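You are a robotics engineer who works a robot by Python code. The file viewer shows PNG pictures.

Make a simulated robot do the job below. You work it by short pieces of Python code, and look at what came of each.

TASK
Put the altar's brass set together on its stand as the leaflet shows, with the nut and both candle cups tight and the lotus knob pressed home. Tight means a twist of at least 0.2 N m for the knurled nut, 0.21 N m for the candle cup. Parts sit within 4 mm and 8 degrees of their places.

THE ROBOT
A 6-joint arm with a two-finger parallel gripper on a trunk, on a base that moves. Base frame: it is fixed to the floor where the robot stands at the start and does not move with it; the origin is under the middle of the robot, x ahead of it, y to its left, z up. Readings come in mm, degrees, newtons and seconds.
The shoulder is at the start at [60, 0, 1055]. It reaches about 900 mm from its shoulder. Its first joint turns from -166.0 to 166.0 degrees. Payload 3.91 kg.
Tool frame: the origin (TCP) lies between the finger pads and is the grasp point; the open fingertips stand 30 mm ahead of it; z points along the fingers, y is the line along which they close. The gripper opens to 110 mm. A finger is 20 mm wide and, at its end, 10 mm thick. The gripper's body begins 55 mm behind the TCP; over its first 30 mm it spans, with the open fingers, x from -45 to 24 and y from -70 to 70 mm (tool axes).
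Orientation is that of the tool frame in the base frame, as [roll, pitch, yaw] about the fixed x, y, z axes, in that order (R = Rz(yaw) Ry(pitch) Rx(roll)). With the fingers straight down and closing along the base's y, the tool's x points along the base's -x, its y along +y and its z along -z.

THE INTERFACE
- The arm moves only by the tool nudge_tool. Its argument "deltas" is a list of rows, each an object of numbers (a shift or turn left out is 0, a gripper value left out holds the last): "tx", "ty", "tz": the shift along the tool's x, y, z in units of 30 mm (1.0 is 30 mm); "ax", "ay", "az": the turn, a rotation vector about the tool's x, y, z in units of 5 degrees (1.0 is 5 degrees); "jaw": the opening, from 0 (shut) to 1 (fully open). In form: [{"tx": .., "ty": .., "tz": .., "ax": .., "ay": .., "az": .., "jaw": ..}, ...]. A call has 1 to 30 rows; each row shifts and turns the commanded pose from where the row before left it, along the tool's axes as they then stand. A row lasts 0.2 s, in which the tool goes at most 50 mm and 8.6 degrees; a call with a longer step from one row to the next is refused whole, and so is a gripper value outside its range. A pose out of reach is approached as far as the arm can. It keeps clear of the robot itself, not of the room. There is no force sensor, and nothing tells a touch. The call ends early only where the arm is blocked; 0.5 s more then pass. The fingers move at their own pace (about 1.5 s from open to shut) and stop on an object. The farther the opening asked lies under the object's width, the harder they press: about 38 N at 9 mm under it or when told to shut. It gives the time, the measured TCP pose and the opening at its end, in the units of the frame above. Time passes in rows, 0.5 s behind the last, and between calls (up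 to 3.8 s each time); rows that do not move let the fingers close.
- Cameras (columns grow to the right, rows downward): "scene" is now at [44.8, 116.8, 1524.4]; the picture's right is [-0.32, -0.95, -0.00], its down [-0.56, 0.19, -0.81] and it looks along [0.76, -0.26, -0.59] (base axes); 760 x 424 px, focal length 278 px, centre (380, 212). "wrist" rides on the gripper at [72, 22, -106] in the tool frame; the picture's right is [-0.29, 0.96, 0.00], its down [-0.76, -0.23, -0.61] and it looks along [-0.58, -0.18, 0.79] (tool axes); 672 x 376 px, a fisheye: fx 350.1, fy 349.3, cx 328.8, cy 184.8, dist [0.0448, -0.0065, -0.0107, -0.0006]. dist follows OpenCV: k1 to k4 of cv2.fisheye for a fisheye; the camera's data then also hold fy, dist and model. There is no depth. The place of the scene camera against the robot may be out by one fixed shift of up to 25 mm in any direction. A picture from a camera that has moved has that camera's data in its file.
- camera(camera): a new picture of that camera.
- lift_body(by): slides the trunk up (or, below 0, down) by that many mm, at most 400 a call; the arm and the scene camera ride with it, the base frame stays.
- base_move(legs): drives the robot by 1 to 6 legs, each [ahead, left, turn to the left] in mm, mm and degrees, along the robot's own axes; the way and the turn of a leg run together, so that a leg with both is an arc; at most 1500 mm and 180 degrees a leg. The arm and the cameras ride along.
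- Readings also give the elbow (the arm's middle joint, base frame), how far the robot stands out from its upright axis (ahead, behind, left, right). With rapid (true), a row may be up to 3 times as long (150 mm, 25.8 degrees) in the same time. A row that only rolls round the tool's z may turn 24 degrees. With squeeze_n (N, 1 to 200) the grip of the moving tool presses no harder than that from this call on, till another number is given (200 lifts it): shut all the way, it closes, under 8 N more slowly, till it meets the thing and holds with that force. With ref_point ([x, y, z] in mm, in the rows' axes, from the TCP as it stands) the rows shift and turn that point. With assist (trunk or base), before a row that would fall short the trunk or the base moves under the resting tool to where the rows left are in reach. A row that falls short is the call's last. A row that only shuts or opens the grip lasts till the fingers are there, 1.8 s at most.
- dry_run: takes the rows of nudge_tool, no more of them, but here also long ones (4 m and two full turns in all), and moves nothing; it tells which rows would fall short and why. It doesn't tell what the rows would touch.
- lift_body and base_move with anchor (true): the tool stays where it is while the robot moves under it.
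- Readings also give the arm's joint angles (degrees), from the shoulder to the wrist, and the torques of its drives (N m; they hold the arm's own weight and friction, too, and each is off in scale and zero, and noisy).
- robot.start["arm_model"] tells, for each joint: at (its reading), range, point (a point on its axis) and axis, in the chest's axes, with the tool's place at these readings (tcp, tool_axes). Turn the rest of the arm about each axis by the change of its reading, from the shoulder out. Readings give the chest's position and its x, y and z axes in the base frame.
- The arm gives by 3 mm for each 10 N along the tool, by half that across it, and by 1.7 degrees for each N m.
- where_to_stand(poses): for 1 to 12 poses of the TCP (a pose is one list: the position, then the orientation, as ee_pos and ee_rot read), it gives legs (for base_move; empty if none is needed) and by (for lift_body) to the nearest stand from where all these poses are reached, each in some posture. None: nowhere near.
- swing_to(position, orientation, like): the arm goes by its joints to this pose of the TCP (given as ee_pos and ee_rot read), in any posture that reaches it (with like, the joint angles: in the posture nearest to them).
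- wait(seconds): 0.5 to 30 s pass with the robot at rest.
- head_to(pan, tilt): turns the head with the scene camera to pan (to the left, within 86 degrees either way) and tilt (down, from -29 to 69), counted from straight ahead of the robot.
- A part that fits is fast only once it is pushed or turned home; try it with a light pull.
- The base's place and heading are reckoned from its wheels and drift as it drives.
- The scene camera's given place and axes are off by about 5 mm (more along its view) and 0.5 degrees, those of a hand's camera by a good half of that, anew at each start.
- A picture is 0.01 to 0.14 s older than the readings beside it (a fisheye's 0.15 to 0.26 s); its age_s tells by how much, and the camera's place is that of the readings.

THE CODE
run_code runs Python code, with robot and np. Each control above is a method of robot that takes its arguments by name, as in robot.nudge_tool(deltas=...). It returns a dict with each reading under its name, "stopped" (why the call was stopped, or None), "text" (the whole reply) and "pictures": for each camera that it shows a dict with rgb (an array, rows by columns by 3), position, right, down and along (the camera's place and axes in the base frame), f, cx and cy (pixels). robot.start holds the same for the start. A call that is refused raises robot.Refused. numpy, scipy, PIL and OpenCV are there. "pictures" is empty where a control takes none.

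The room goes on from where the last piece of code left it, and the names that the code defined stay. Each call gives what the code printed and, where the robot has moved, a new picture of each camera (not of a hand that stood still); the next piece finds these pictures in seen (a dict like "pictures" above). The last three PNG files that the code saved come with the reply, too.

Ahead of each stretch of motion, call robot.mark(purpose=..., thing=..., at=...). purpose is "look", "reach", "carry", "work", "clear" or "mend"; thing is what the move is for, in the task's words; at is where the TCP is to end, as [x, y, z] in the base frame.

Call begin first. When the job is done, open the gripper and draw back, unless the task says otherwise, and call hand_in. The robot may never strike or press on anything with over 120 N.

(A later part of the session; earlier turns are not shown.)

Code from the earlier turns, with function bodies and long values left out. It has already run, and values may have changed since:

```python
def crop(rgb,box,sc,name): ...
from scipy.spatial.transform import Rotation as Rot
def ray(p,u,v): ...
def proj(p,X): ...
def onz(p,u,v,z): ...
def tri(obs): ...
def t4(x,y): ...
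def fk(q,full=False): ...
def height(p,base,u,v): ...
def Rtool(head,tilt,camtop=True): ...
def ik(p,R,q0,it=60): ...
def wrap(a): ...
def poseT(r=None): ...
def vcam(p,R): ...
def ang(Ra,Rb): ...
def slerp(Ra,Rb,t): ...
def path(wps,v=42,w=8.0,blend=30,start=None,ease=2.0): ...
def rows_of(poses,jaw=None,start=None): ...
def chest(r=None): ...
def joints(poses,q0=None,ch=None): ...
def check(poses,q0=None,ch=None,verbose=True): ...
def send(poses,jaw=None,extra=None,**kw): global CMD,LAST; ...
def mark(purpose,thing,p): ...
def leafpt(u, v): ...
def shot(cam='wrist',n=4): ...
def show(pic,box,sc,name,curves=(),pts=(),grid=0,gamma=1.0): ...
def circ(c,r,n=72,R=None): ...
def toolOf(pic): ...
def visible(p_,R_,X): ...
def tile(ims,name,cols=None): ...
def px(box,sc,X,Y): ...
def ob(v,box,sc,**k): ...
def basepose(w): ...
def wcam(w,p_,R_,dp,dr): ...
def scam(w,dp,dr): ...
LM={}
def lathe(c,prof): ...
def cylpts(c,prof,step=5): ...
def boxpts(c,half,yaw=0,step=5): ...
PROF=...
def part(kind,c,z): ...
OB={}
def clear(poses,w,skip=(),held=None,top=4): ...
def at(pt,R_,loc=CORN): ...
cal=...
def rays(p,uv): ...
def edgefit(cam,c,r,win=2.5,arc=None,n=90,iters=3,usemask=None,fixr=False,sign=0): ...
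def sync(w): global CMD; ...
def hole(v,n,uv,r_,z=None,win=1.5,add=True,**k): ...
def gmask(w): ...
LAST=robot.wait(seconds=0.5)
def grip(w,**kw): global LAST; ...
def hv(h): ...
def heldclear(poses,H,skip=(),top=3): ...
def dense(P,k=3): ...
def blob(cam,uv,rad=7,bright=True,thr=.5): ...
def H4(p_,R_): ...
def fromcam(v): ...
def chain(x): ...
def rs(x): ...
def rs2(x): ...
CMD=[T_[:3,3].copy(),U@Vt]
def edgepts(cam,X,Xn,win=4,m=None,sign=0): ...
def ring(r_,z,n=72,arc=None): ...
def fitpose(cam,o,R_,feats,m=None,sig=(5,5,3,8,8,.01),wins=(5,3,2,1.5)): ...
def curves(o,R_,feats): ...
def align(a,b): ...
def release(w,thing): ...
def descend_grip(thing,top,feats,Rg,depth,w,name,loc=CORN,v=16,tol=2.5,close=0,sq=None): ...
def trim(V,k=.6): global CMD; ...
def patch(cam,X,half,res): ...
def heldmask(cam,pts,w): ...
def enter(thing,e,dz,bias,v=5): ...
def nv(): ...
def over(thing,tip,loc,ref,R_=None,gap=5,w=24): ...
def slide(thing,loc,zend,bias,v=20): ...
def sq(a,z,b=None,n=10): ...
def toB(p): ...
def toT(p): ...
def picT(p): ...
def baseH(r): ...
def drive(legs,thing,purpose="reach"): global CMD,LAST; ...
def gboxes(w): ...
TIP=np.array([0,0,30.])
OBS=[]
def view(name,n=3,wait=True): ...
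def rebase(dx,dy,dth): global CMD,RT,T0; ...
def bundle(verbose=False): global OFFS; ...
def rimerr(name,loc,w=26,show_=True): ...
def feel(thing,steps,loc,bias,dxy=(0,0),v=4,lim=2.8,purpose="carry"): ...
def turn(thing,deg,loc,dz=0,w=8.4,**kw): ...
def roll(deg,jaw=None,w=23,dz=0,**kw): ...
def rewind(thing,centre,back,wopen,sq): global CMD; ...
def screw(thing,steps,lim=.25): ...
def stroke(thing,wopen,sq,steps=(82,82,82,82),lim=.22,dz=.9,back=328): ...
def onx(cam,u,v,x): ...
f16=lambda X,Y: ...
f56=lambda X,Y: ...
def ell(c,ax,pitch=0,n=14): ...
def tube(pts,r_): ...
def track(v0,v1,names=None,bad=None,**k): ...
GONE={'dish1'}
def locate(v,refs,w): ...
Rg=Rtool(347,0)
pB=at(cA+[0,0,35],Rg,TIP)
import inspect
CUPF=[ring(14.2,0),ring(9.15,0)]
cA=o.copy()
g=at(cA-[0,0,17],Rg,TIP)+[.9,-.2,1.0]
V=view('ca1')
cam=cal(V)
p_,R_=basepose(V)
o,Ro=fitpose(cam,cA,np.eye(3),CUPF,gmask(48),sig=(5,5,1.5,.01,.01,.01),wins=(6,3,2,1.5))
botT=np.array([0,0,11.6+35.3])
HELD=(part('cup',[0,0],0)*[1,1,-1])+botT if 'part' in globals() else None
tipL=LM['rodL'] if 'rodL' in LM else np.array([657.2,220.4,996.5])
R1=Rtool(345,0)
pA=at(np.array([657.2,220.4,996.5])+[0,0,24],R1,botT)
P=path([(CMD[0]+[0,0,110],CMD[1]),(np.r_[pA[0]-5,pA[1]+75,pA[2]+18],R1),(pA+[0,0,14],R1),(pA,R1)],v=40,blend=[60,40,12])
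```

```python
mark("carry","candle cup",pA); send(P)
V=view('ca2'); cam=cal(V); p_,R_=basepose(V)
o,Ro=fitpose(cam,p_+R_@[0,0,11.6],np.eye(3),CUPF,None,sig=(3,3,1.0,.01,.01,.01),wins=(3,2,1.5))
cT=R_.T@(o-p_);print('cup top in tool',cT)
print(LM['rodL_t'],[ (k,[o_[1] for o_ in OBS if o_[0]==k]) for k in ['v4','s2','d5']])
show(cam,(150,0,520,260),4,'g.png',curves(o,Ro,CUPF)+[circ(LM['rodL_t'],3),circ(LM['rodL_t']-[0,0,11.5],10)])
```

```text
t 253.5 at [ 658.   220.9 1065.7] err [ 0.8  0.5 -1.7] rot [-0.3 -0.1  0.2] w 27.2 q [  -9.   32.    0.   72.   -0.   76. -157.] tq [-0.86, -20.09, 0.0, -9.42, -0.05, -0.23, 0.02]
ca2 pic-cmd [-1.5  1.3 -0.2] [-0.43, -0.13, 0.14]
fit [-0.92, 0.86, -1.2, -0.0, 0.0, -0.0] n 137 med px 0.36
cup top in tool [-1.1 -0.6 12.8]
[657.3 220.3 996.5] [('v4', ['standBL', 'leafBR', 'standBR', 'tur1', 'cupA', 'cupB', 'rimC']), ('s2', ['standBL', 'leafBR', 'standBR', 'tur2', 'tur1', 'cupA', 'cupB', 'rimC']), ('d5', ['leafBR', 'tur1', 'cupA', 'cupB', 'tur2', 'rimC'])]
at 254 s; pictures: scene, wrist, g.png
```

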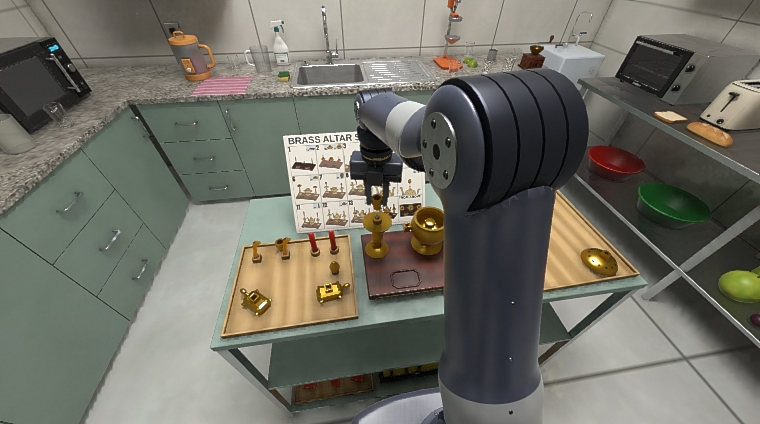

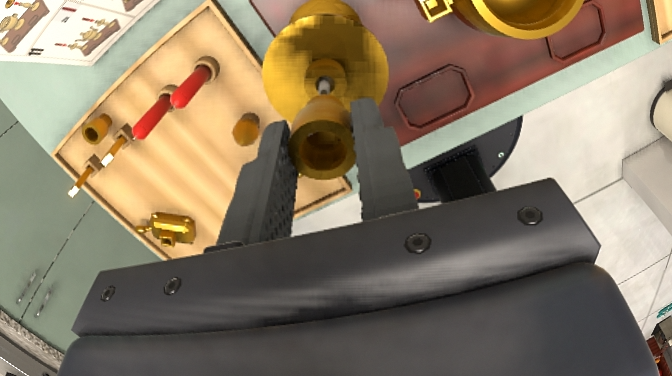

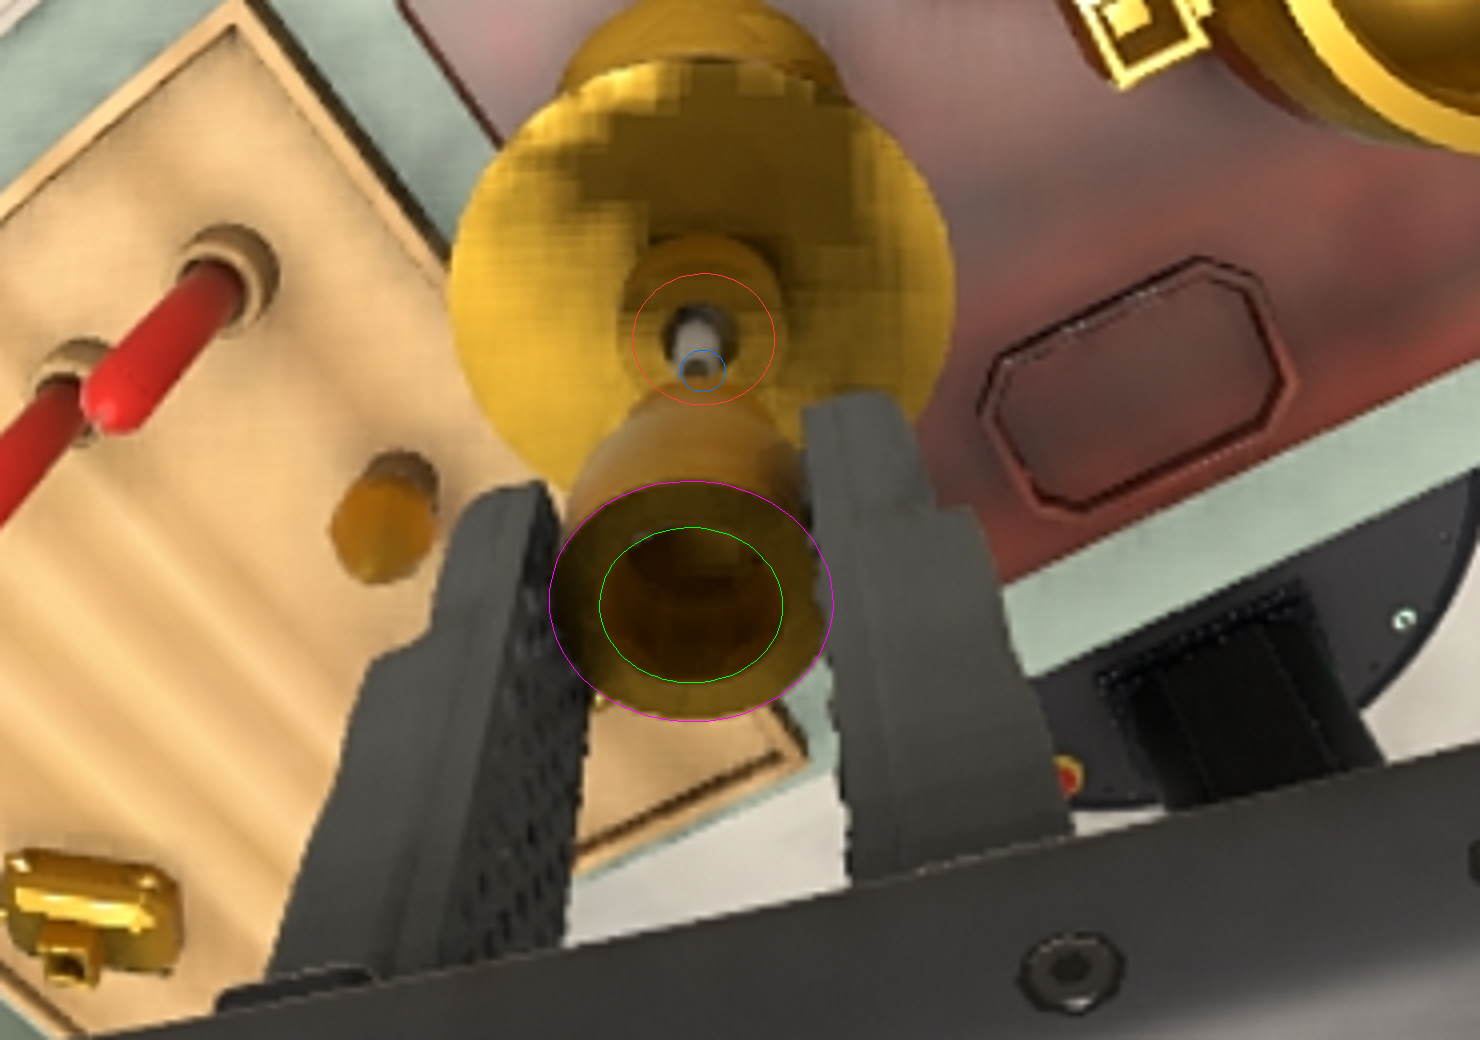

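```python
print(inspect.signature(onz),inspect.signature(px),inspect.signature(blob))
o,Ro=fitpose(cam,p_+R_@[0,0,11.6],np.eye(3),[ring(9.15,0),ring(14.2,0,arc=(-40,20)),ring(14.2,0,arc=(120,200))],None,sig=(3,3,.3,.01,.01,.01),wins=(2,1.5,1))
cT=R_.T@(o-p_);print('cup top in tool',cT)
print(edgefit(cam,[657.3,220.6,985],12,2), edgefit(cam,[657.3,220.6,985],5.2,1.5))
for z in (977,979,981,983): print(z,edgefit(cam,[657.3,220.6,z],40,4,arc=[(-90,90)]))
print(PROF['dish'])
show(cam,(295,55,355,115),16,'g.png',[circ(LM['rodL_t'],3)],grid=5)
```

```text
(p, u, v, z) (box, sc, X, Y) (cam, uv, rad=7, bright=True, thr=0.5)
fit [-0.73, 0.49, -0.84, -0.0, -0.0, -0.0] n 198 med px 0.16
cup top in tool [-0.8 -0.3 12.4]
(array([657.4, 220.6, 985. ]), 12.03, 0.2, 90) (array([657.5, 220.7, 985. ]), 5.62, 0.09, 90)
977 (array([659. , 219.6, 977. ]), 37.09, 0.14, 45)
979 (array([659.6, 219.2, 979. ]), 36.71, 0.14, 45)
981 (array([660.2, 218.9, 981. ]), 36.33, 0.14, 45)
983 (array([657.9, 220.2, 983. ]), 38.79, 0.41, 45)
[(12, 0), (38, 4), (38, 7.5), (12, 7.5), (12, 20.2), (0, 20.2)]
at 254 s; pictures: g.png
```

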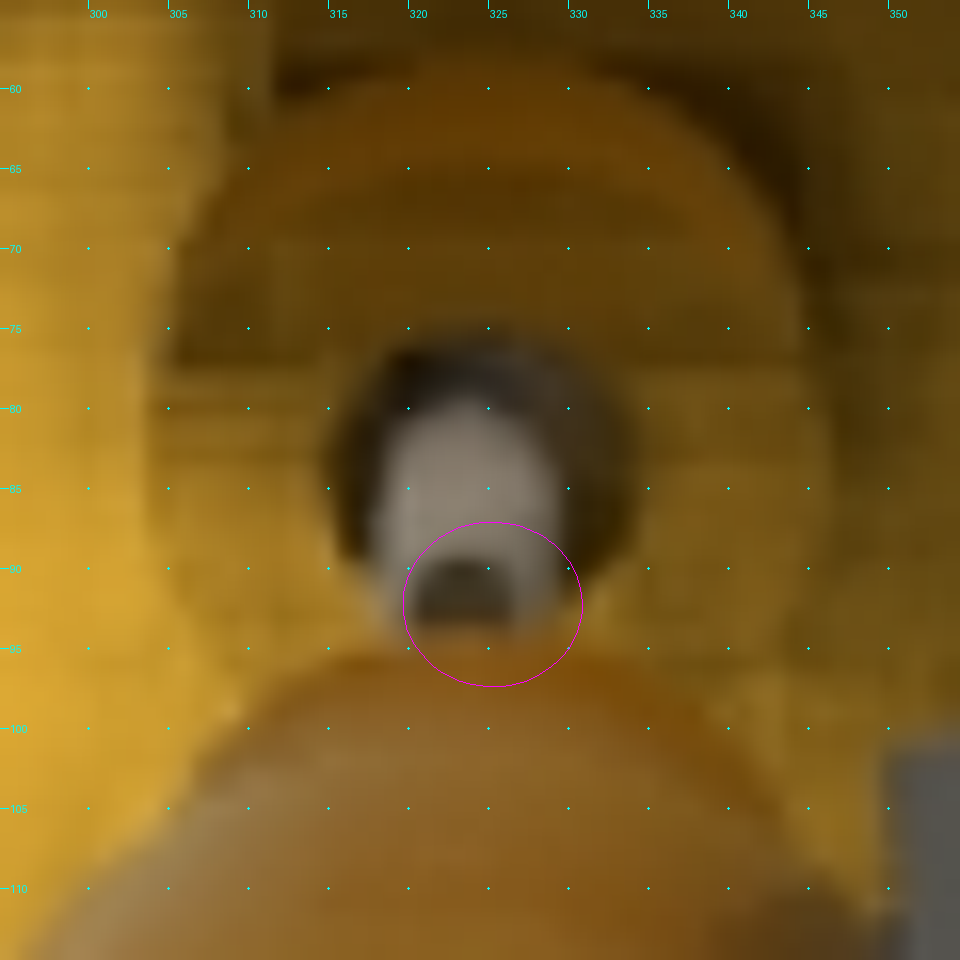

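```python
rt=onz(cam,323.5,92.2,996.5);botT=np.array([-.7,-.3,47.5]);e=p_+R_@botT-rt;print(rt,e)
DISHF=[ring(38,0)]
od,_=fitpose(cam,np.r_[rt[:2],972.3],np.eye(3),DISHF,heldmask(cam,HELD@R_.T+p_,27),sig=(3,3,2,.01,.01,.01),wins=(3,2,1.5));print(od,od-rt);dOff=rt-od
t=CMD[0]+[-.7*e[0],-.7*e[1],-(e[2]-5)]
mark("carry","candle cup",t);send(path([(t+[0,0,6],CMD[1]),(t,CMD[1])],v=12,blend=4))
V=view('ca3');cam=cal(V);p_,R_=basepose(V)
od2,_=fitpose(cam,od,np.eye(3),DISHF,heldmask(cam,HELD@R_.T+p_,27),sig=(3,3,.5,.01,.01,.01),wins=(3,2,1.5))
e=p_+R_@botT-(od2+dOff);print(od2,'e',e, 'bias',p_-CMD[0])
show(cam,(200,0,480,220),4,'g.png',curves(od2,np.eye(3),DISHF)+[circ(od2+[0,0,12.7],12),circ(p_+R_@botT,10)])
```

```text
[657.8 221.1 996.5] [-1.5  0.4 22.4]
fit [-0.21, -0.59, -0.18, 0.0, 0.0, 0.0] n 50 med px 0.19
[657.6 220.5 972.1] [ -0.2  -0.6 -24.4]
t 254.9 at [ 655.5  220.9 1046.1] err [-2.8  0.8 -3.9] rot [-0.3 -0.1  0.2] w 27.2 q [  -9.   33.    0.   74.   -0.   73. -157.] tq [-0.2, -21.13, 0.03, -9.53, 0.03, -0.15, -0.05]
ca3 pic-cmd [-2.4  0.8 -1.8] [-0.35, -0.17, 0.08]
fit [-0.92, 0.11, -0.45, 0.0, 0.0, -0.0] n 45 med px 0.22
[656.7 220.6 971.7] e [-1.8 -0.1  3.8] bias [-2.6  0.8 -2.7]
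at 255 s; pictures: scene, wrist, g.png
```

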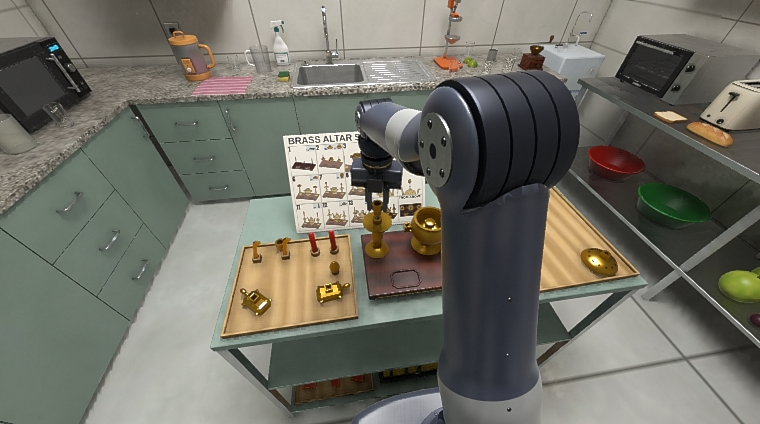

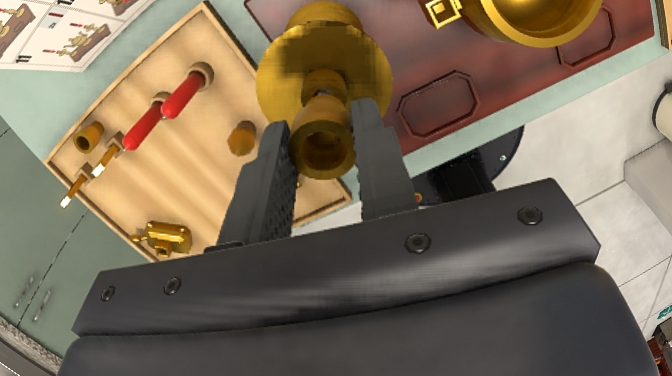

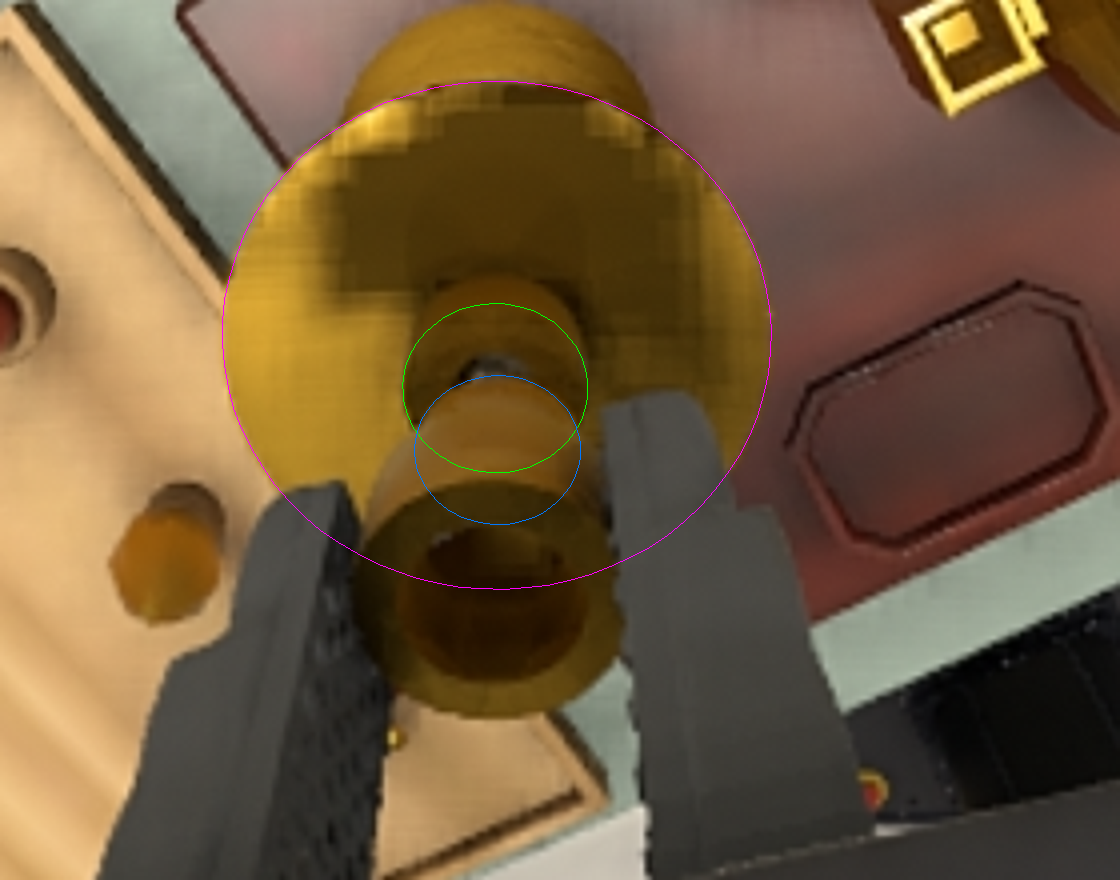

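```python
bias=p_-CMD[0]
gz,dt=enter("candle cup",e*.75,7,bias,v=4)
V=view('ca4');cam=cal(V);p_,R_=basepose(V)
od2,_=fitpose(cam,od,np.eye(3),DISHF,heldmask(cam,HELD@R_.T+p_,27),sig=(3,3,.5,.01,.01,.01),wins=(3,2,1.5))
e=p_+R_@botT-(od2+dOff);print(od2,'e',e, 'bias',p_-CMD[0])
o,Ro=fitpose(cam,p_+R_@[0,0,11.6],np.eye(3),[ring(9.15,0),ring(14.2,0,arc=(-40,20)),ring(14.2,0,arc=(120,200))],None,sig=(3,3,.3,.01,.01,.01),wins=(2,1.5,1));print(R_.T@(o-p_))
show(cam,(200,0,480,220),4,'g.png',curves(od2,np.eye(3),DISHF)+[circ(od2+[0,0,12.7],12),circ(p_+R_@botT,10)])
```

```text
t 256.4 at [ 657.7  222.  1040.9] err [-1.8  1.8 -2.1] rot [-0.3 -0.1  0.2] w 27.2 q [  -9.   33.    0.   74.   -0.   72. -157.] tq [0.0, -20.85, -0.02, -9.33, -0.02, -0.18, -0.04]
give [0.8 1.  0.6] dtq [ 0.2 -0.1  0.2  0.3 -0.  -0.1  0. ]
ca4 pic-cmd [-2.4  0.4 -1.9] [-0.35, -0.21, 0.22]
fit [-0.75, -0.49, -1.04, -0.0, 0.0, -0.0] n 43 med px 0.24
[656.8 220.  971.1] e [-0.2  0.8 -2. ] bias [-2.2  1.  -2. ]
fit [-0.69, 0.47, -0.8, -0.0, -0.0, -0.0] n 199 med px 0.14
[-0.8 -0.3 12.4]
at 257 s; pictures: scene, wrist, g.png
```

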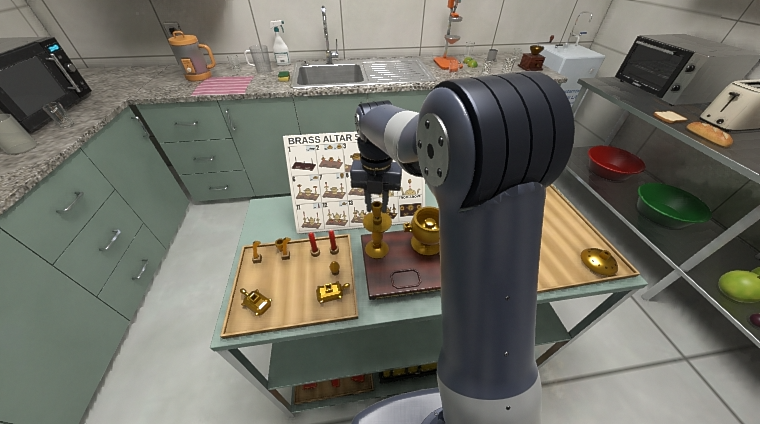

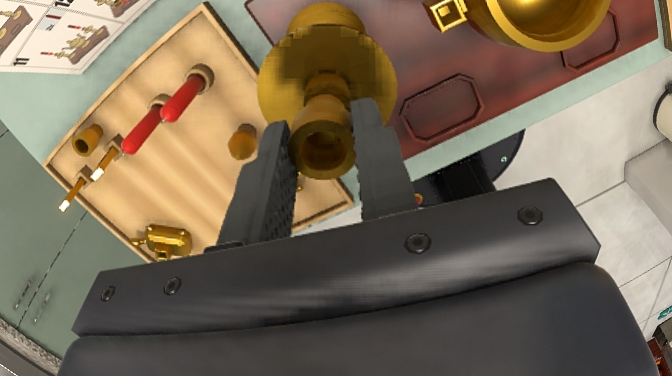

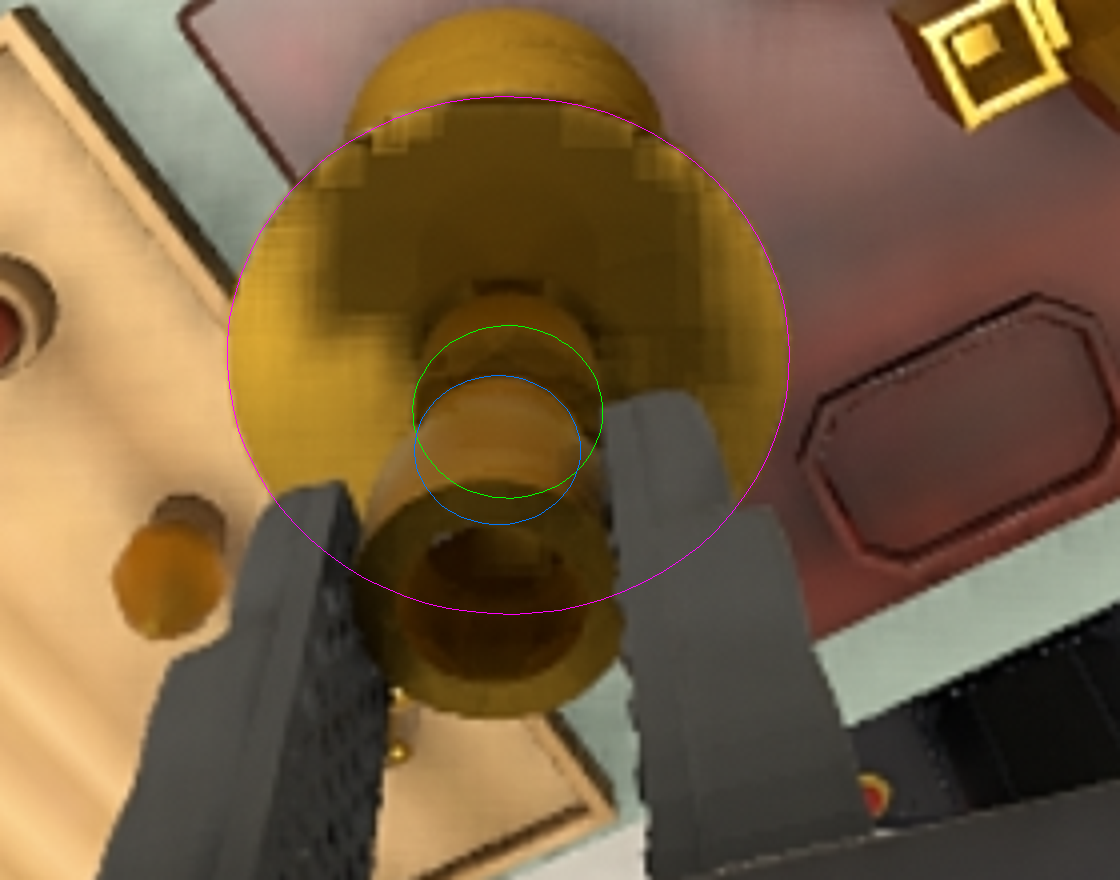

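```python
CUPIN=[ring(9.15,0),ring(14.2,0,arc=(-40,20)),ring(14.2,0,arc=(120,200))]
def cupstate(n,od0,z0=12.0):
    V=view(n);cam=cal(V);p_,R_=basepose(V)
    od2,_=fitpose(cam,od0,np.eye(3),DISHF,heldmask(cam,HELD@R_.T+p_,27),sig=(3,3,1,.01,.01,.01),wins=(3,2,1.5))
    o,Ro=fitpose(cam,p_+R_@[0,0,z0],np.eye(3),[ring(9.15,0)],None,sig=(3,3,1,.01,.01,.01),wins=(2,1.5,1))
    print('dish',od2,'cup top - dish',o-od2,'gap',round(o[2]-od2[2]-12.7-35.3,1),'cup in tool',R_.T@(o-p_),'tool-cmd',p_-CMD[0])
    show(cam,(200,0,480,220),4,'g.png',curves(od2,np.eye(3),DISHF)+[circ(od2+[0,0,12.7],12),circ(o,9.15),circ(o-[0,0,35.3],10)])
    return od2,o
bias=p_-CMD[0]
print(feel("candle cup",[3.5,2.5,2.5],botT,bias,dxy=(0.1,-.5),lim=1.8))
cupstate('ca5',od)
```

```text
t 257.5 at [ 658.2  220.6 1038.6] err [-1.4  0.9 -0.9] rot [-0.3 -0.1  0.2] w 27.2 q [  -9.   33.    0.   74.   -0.   72. -157.] tq [0.22, -20.29, -0.09, -9.95, -0.09, -0.22, -0.04]
   point [657.7 220.7 991.1] give [ 0.8 -0.2  1.1] dtq [ 0.4  0.6 -0.  -0.6 -0.1 -0.1 -0. ]
t 258.1 at [ 658.8  222.  1035.9] err [-0.9  2.3 -1.1] rot [-0.3  0.1  0.1] w 27.2 q [  -9.   34.    0.   74.   -0.   72. -157.] tq [0.61, -19.54, -0.18, -9.63, -0.1, -0.58, -0.05]
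   point [658.1 222.2 988.4] give [1.3 1.3 0.9] dtq [ 0.8  1.4 -0.1 -0.3 -0.1 -0.5 -0. ]
t 258.7 at [ 659.3  220.9 1033.4] err [-0.4  1.2 -1.1] rot [-0.2  0.1  0.1] w 27.0 q [  -8.   34.    0.   75.   -0.   72. -157.] tq [0.35, -20.29, 0.17, -10.97, -0.5, -0.46, 0.0]
   point [658.6 221.2 985.9] give [1.8 0.2 0.9] dtq [ 0.5  0.6  0.2 -1.6 -0.5 -0.3  0. ]
False
ca5 pic-cmd [-1.3  1.4 -0.8] [-0.26, 0.02, 0.24]
fit [1.03, -0.19, -0.56, 0.0, 0.0, -0.0] n 42 med px 0.13
fit [-0.62, 0.23, 0.43, -0.0, -0.0, 0.0] n 57 med px 0.2
dish [658.6 220.3 971.6] cup top - dish [-0.4  0.8 50.4] gap 2.4 cup in tool [-0.7 -0.1 11.6] tool-cmd [-0.8  1.3 -1. ]
at 259 s; pictures: scene, wrist, g.png
```

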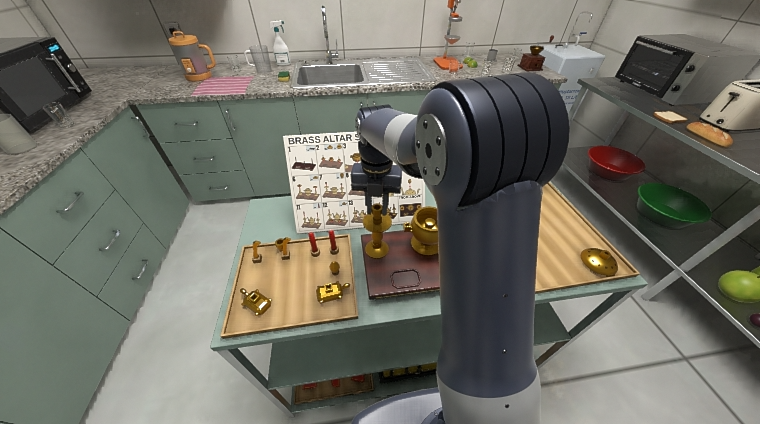

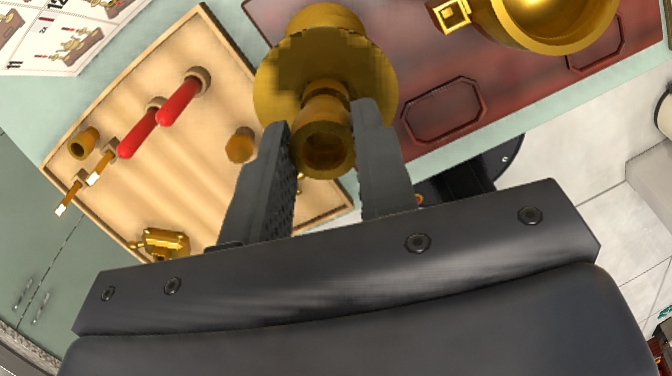

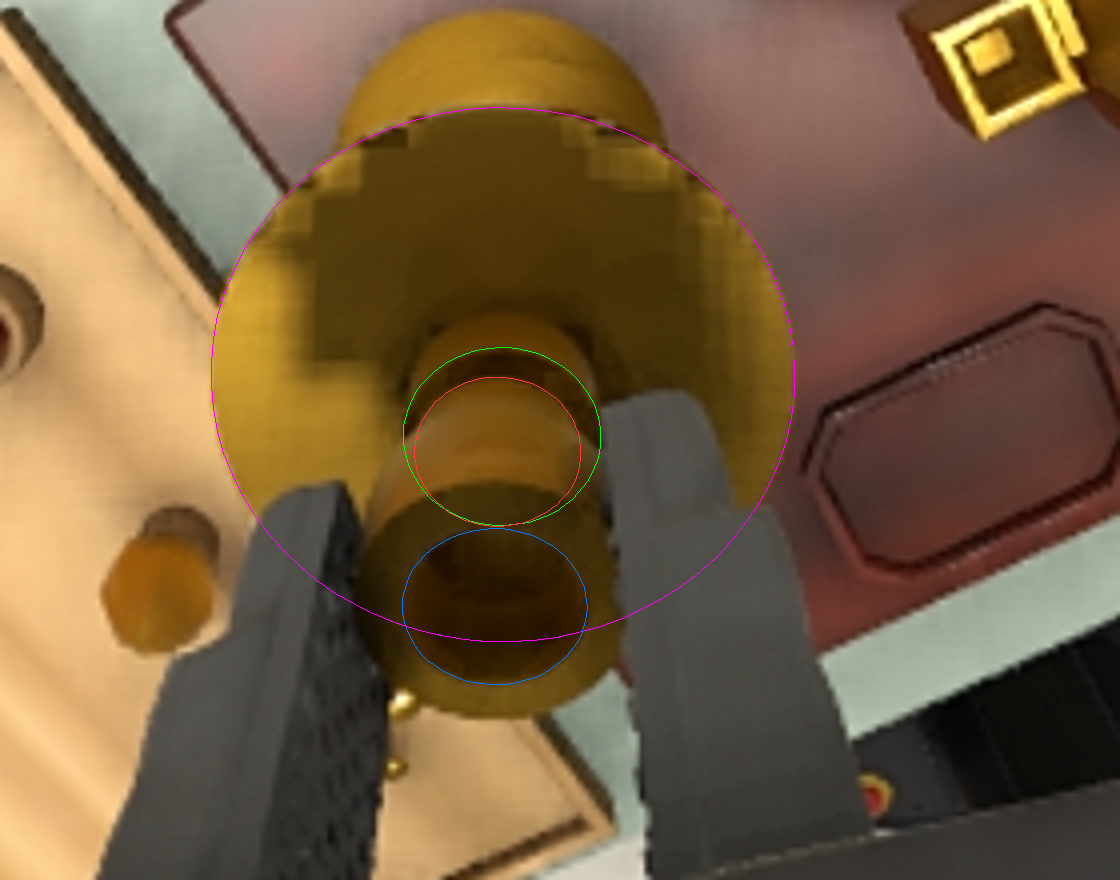

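```python
bias=np.array([-.8,1.3,-1.0])
print(feel("candle cup",[2,1.5],botT,bias,dxy=(-.4,-.3),lim=1.5))
cupstate('ca6',od)
```

```text
t 259.8 at [ 659.3  220.9 1033.4] err [0.  1.5 0.9] rot [-0.2  0.1  0.1] w 27.0 q [  -9.   34.    0.   75.   -0.   71. -157.] tq [0.82, -17.26, 0.0, -7.97, -0.35, -0.53, -0.07]
   point [658.6 221.2 985.9] give [0.8 0.2 1.9] dtq [ 0.4  3.8  0.2  3.  -0.   0.1 -0. ]
True
ca6 pic-cmd [-1.   1.6  1.3] [-0.28, -0.1, 0.25]
fit [1.17, -0.18, -0.52, 0.0, 0.0, 0.0] n 42 med px 0.18
fit [-0.69, 0.27, 0.27, -0.0, 0.0, 0.0] n 63 med px 0.19
dish [658.8 220.3 971.6] cup top - dish [-0.6  0.8 50.3] gap 2.3 cup in tool [-0.7 -0.1 11.7] tool-cmd [-0.5  1.6  1.1]
at 260 s; pictures: scene, wrist, g.png
```

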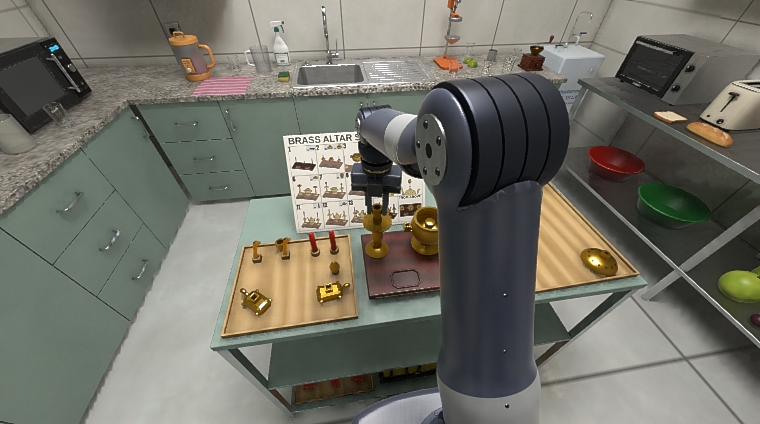

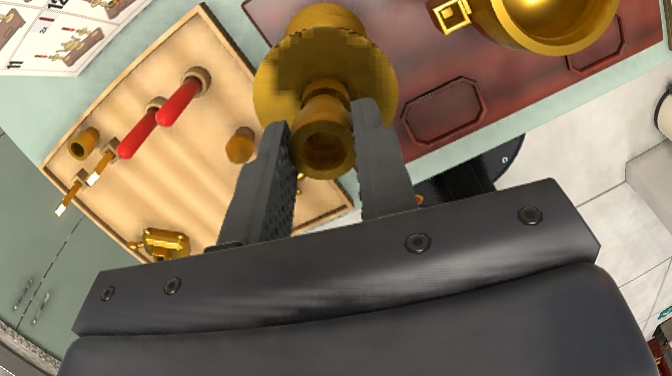

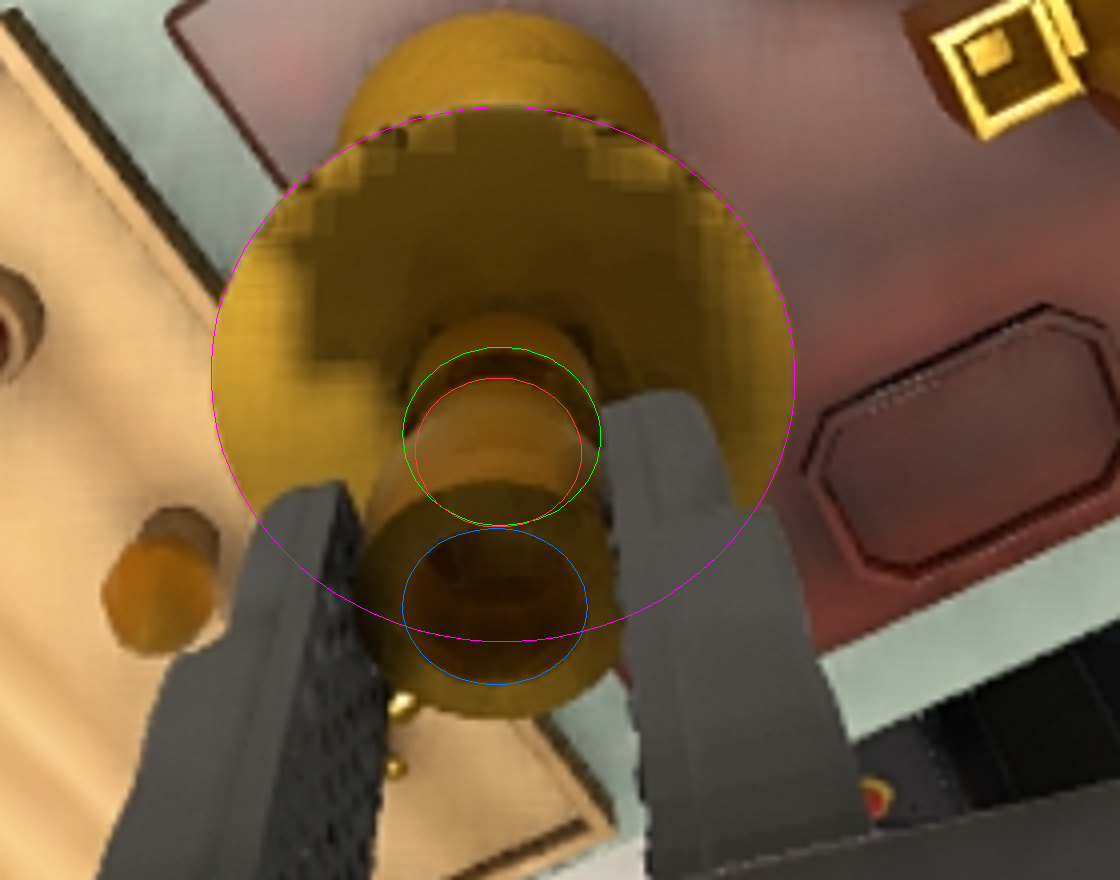

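```python
Pt=roll(325);print(clear(Pt,38,['rodL','dishL']))
def screw(thing,steps,lim=.18,**kw):
    for d in steps:
        P=roll(d);assert check(P,verbose=False);mark("work",thing,CMD[0]);send(P,**kw);tq=LAST['joint torques'][6];lag=round(float(np.degrees(Rot.from_matrix(poseT()[1]@CMD[1].T).as_rotvec())[2]),2)
        print('   twist',tq,'lag',lag)
        if abs(tq)>lim: return True
    return False
print(screw("candle cup",[163,81,81],squeeze_n=20))
cupstate('ca7',od)
```

```text
clear [('stemL', (37.8, 'tip', 12)), ('bowl', (69.9, 'tip', 8)), ('nut', (112.3, 'tip', 8)), ('footL', (118.9, 'tip', 12))]
37.8
t 262.5 at [ 659.4  220.8 1032.9] err [0.2 1.4 0.4] rot [-0.1 -0.2  0. ] w 26.8 q [-8. 34.  0. 75. -0. 71.  6.] tq [0.48, -18.83, -0.15, -7.65, -0.08, -0.01, 0.0]
   twist 0.0 lag 0.04
t 263.8 at [ 658.1  221.2 1032.9] err [-1.1  1.8  0.4] rot [-0.2  0.1 -0.3] w 26.8 q [-8. 34.  0. 75. -0. 71. 87.] tq [-0.97, -18.37, 0.02, -9.86, 0.18, -0.54, -0.03]
   twist -0.03 lag -0.26
t 265.2 at [ 657.9  221.3 1032.6] err [-1.4  1.9  0.1] rot [-0.2  0.  -0.1] w 26.8 q [ -8.  34.   0.  75.  -0.  71. 168.] tq [0.39, -18.72, 0.09, -7.47, -0.13, 0.05, 0.01]
   twist 0.01 lag -0.06
False
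ca7 pic-cmd [-0.8  0.8  0.3] [-0.08, -0.0, -0.15]
fit [0.37, -0.36, -0.44, -0.0, 0.0, -0.0] n 42 med px 0.17
fit [1.39, 0.06, 3.22, 0.0, -0.0, -0.0] n 60 med px 0.22
dish [658.  220.2 971.7] cup top - dish [ 1.6  0.6 52.2] gap 4.2 cup in tool [1.3 0.4 8.8] tool-cmd [-1.1  1.3  0.2]
at 266 s; pictures: scene, wrist, g.png
```

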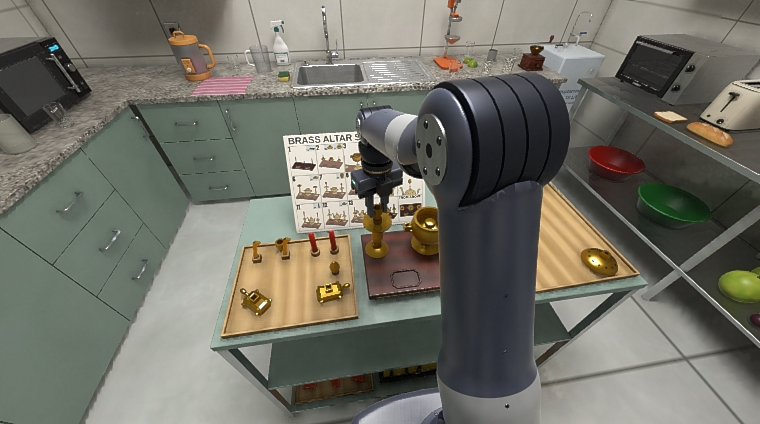

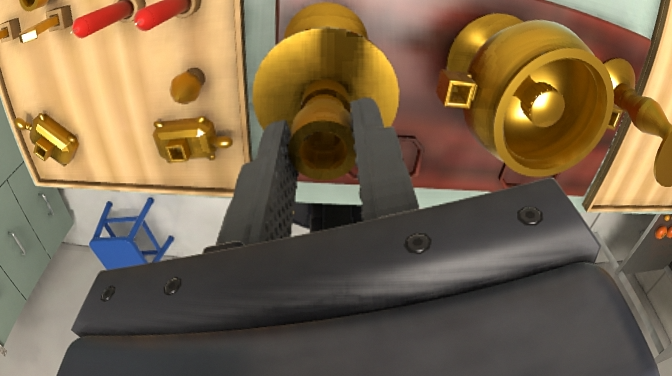

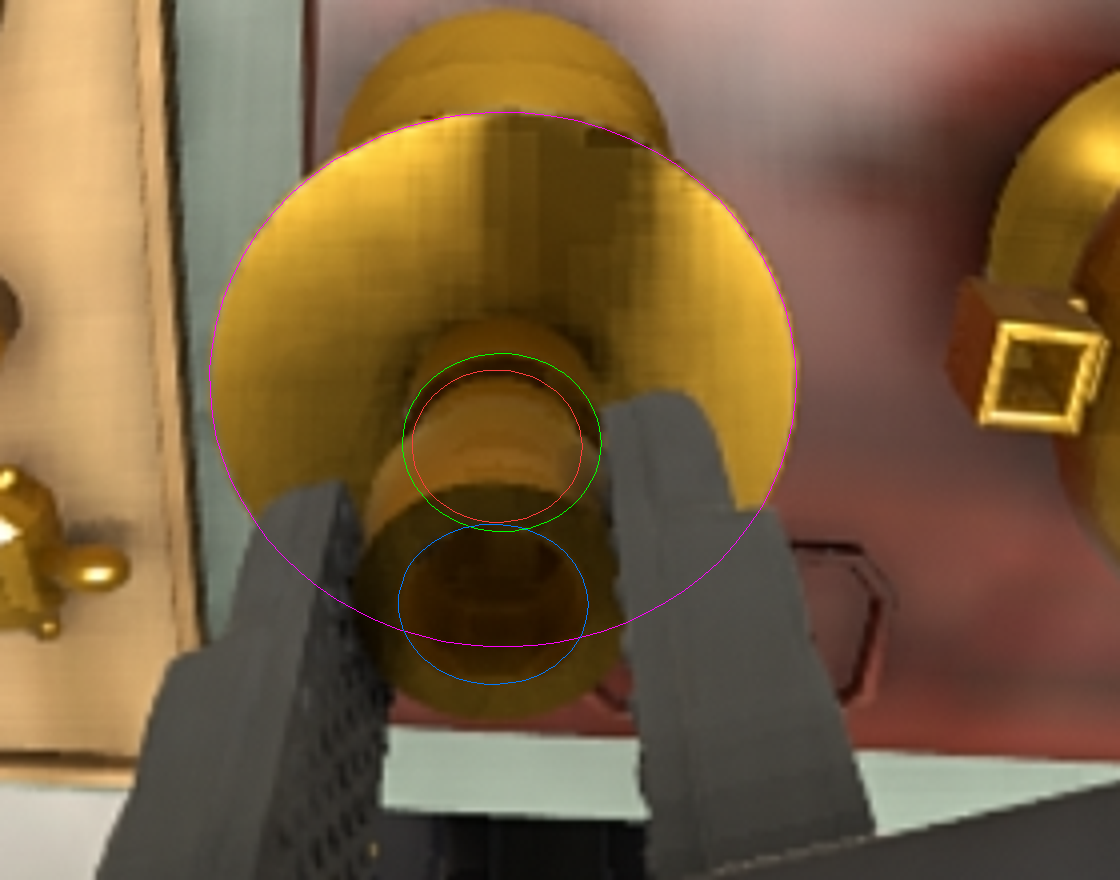

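```python
done=stroke("candle cup",38,20,steps=(110,73,73,72),lim=.17,dz=0,back=328);print(done)
cupstate('ca8',od)
```

```text
grip 38.1 None [-2.   0.9 -1.4] [-0.35, -19.82, -0.47, -9.27, 0.01, -0.14, -0.06]
rows 16 ik True margin [156.  84.  99.  72. 164.  44.  10.] maxstep [ 0.  0.  0.  1.  0.  0. 23.] end [  -8.   34.    0.   74.    0.   71. -160.]
t 269.8 at [ 659.2  220.6 1030.6] err [-0.1  1.2 -1.9] rot [ 0.1 -0.   0.3] w 38.1 q [  -8.   34.    0.   75.   -0.   71. -160.] tq [-0.16, -20.64, -0.36, -9.1, -0.03, -0.1, -0.01]
grip 27.6 None [-0.3  2.1 -1.8] [-0.06, -20.42, -0.32, -8.75, -0.25, 0.09, -0.02]
t 272.5 at [ 658.2  221.4 1030.7] err [-1.1  2.  -1.8] rot [-0.1  0.1 -0.1] w 27.6 q [ -8.  34.   0.  75.  -0.  71. -50.] tq [0.48, -21.9, -0.16, -11.7, -0.38, -0.27, -0.05]
   twist -0.05 lag -0.06
t 274.5 at [ 656.8  220.5 1029.6] err [-2.5  1.1 -2.9] rot [-0.1  0.  -0.1] w 27.4 q [-8. 34.  0. 75.  0. 71. 23.] tq [2.05, -24.85, -0.16, -10.76, -0.53, 0.08, -0.11]
   twist -0.11 lag -0.06
t 275.9 at [ 657.2  220.2 1029.3] err [-2.   0.8 -3.2] rot [ 0.1  0.  -0.4] w 27.4 q [-8. 34.  0. 75.  0. 71. 96.] tq [3.16, -23.73, 0.0, -10.76, -0.91, 0.2, -0.01]
   twist -0.01 lag -0.36
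t 277.2 at [ 658.6  221.1 1029.7] err [-0.7  1.7 -2.8] rot [ 0.1 -0.2 -0.3] w 27.4 q [ -8.  34.   0.  75.   0.  71. 168.] tq [0.98, -25.21, -0.16, -9.49, -0.33, 0.4, 0.05]
   twist 0.05 lag -0.26
False
ca8 pic-cmd [-0.9  0.9 -2.8] [0.14, -0.25, -0.32]
fit [-0.11, -0.57, -0.84, -0.0, -0.0, -0.0] n 41 med px 0.14
fit [-0.61, -0.01, -0.21, -0.0, -0.0, -0.0] n 28 med px 0.29
dish [657.5 220.  971.3] cup top - dish [ 0.4  0.8 46.2] gap -1.8 cup in tool [-0.6 -0.2 12.2] tool-cmd [-0.8  1.3 -2.8]
at 278 s; pictures: scene, wrist, g.png
```

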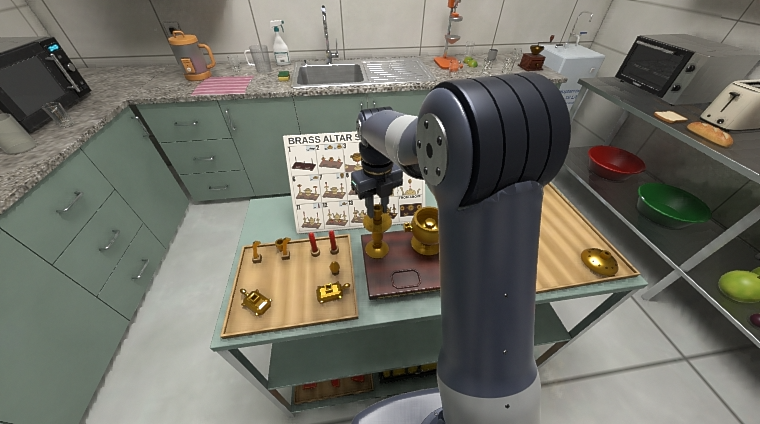

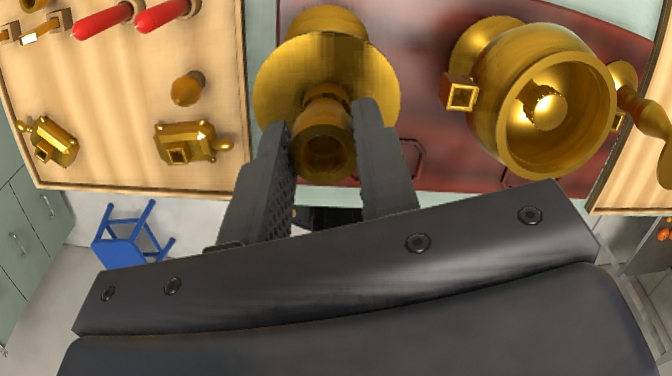

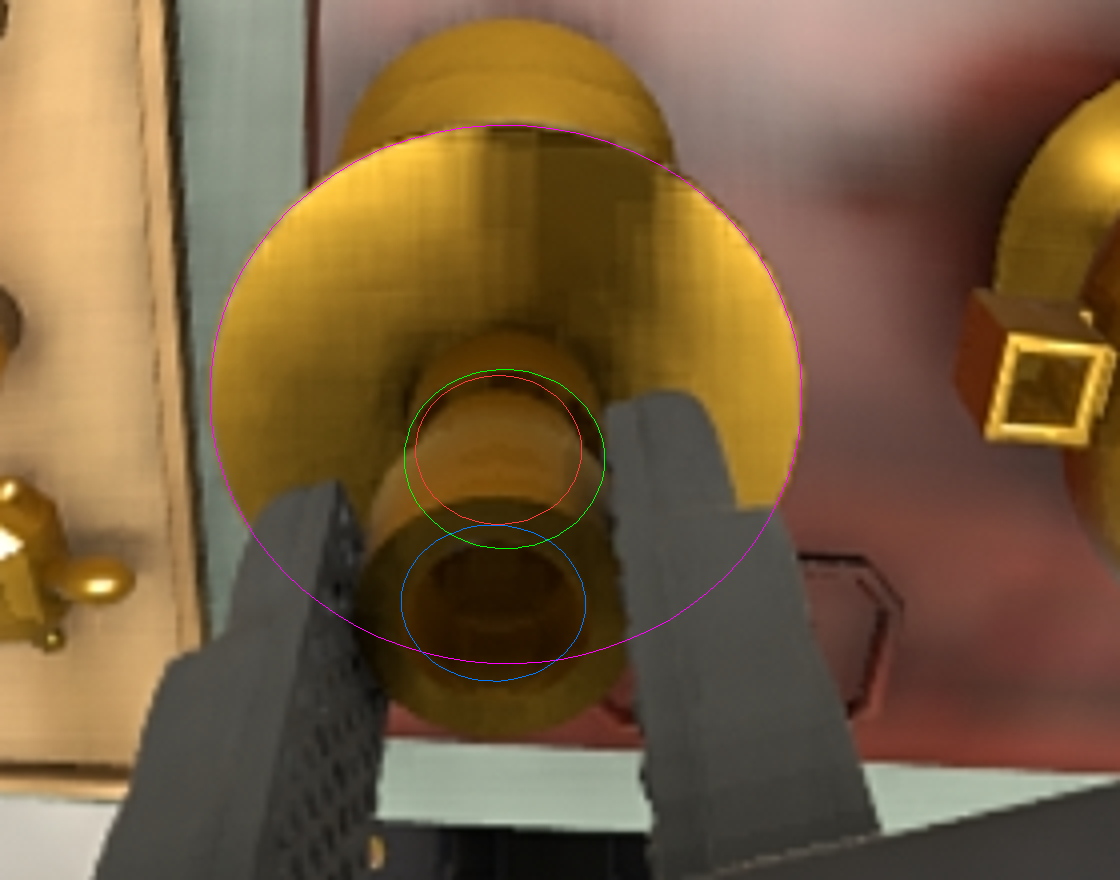

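```python
CMD[0]=CMD[0]
rewind("candle cup",CMD[0]+[-.3,.3,0],328,38,20)
done=screw("candle cup",(66,66,66,65,65),lim=.17);print(done)
cupstate('ca9',od,z0=10)
```

```text
grip 37.1 None [-2.1 -0.2 -2.7] [-0.22, -20.11, -0.07, -9.23, 0.02, -0.14, -0.08]
rows 16 ik True margin [156.  84.  99.  73. 164.  44.  10.] maxstep [ 0.  0.  0.  1.  0.  0. 23.] end [  -8.   34.    0.   75.    0.   71. -160.]
t 282.6 at [ 657.4  219.5 1031.9] err [-1.5 -0.2 -0.6] rot [-0.1  0.   0. ] w 37.1 q [  -8.   34.    0.   75.   -0.   71. -160.] tq [-0.54, -20.87, -0.16, -8.58, 0.05, -0.19, 0.03]
grip 27.5 None [ 1.   0.7 -1.1] [0.38, -20.58, 0.07, -8.92, -0.11, 0.0, -0.02]
t 284.5 at [ 657.6  220.  1030.7] err [-1.4  0.3 -1.8] rot [-0.1 -0.2 -0.3] w 27.3 q [ -8.  34.   0.  75.  -0.  71. -94.] tq [-0.84, -21.45, -0.13, -7.81, 0.53, 0.17, 0.02]
   twist 0.02 lag -0.26
t 285.7 at [ 657.   220.3 1030.5] err [-1.9  0.6 -2. ] rot [-0.2  0.1 -0.2] w 27.3 q [ -9.  34.   0.  75.  -0.  71. -28.] tq [-2.6, -21.3, -0.07, -9.37, 0.75, -0.28, -0.01]
   twist -0.01 lag -0.16
t 286.9 at [ 657.5  220.6 1031.2] err [-1.5  0.9 -1.3] rot [-0.2  0.1 -0.3] w 27.3 q [-9. 34.  0. 75. -0. 71. 38.] tq [0.57, -20.46, -0.25, -10.21, -0.1, -0.41, -0.07]
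   twist -0.07 lag -0.26
t 288.1 at [ 658.4  221.9 1029.2] err [-0.5  2.2 -3.3] rot [-0.2  0.1 -0.4] w 27.3 q [ -8.  34.   0.  75.  -0.  71. 104.] tq [1.88, -20.89, -0.09, -10.69, -0.64, -0.22, 0.03]
   twist 0.03 lag -0.36
t 289.7 at [ 658.6  220.7 1030.1] err [-0.3  1.  -2.4] rot [-0.   0.1  0.1] w 27.3 q [ -8.  34.   0.  75.   0.  71. 168.] tq [1.56, -24.68, -0.03, -9.6, -0.35, 0.51, -0.06]
   twist -0.06 lag 0.14
False
ca9 pic-cmd [-0.4  0.5 -2.6] [-0.13, 0.01, 0.1]
fit [-0.05, -0.87, -0.96, -0.0, -0.0, -0.0] n 42 med px 0.11
fit [-0.35, -0.17, 0.54, -0.0, -0.0, 0.0] n 65 med px 0.21
dish [657.5 219.7 971.2] cup top - dish [ 0.7  0.6 49.4] gap 1.4 cup in tool [-0.4  0.   9.5] tool-cmd [-0.4  0.8 -2.5]
at 290 s; pictures: scene, wrist, g.png
```

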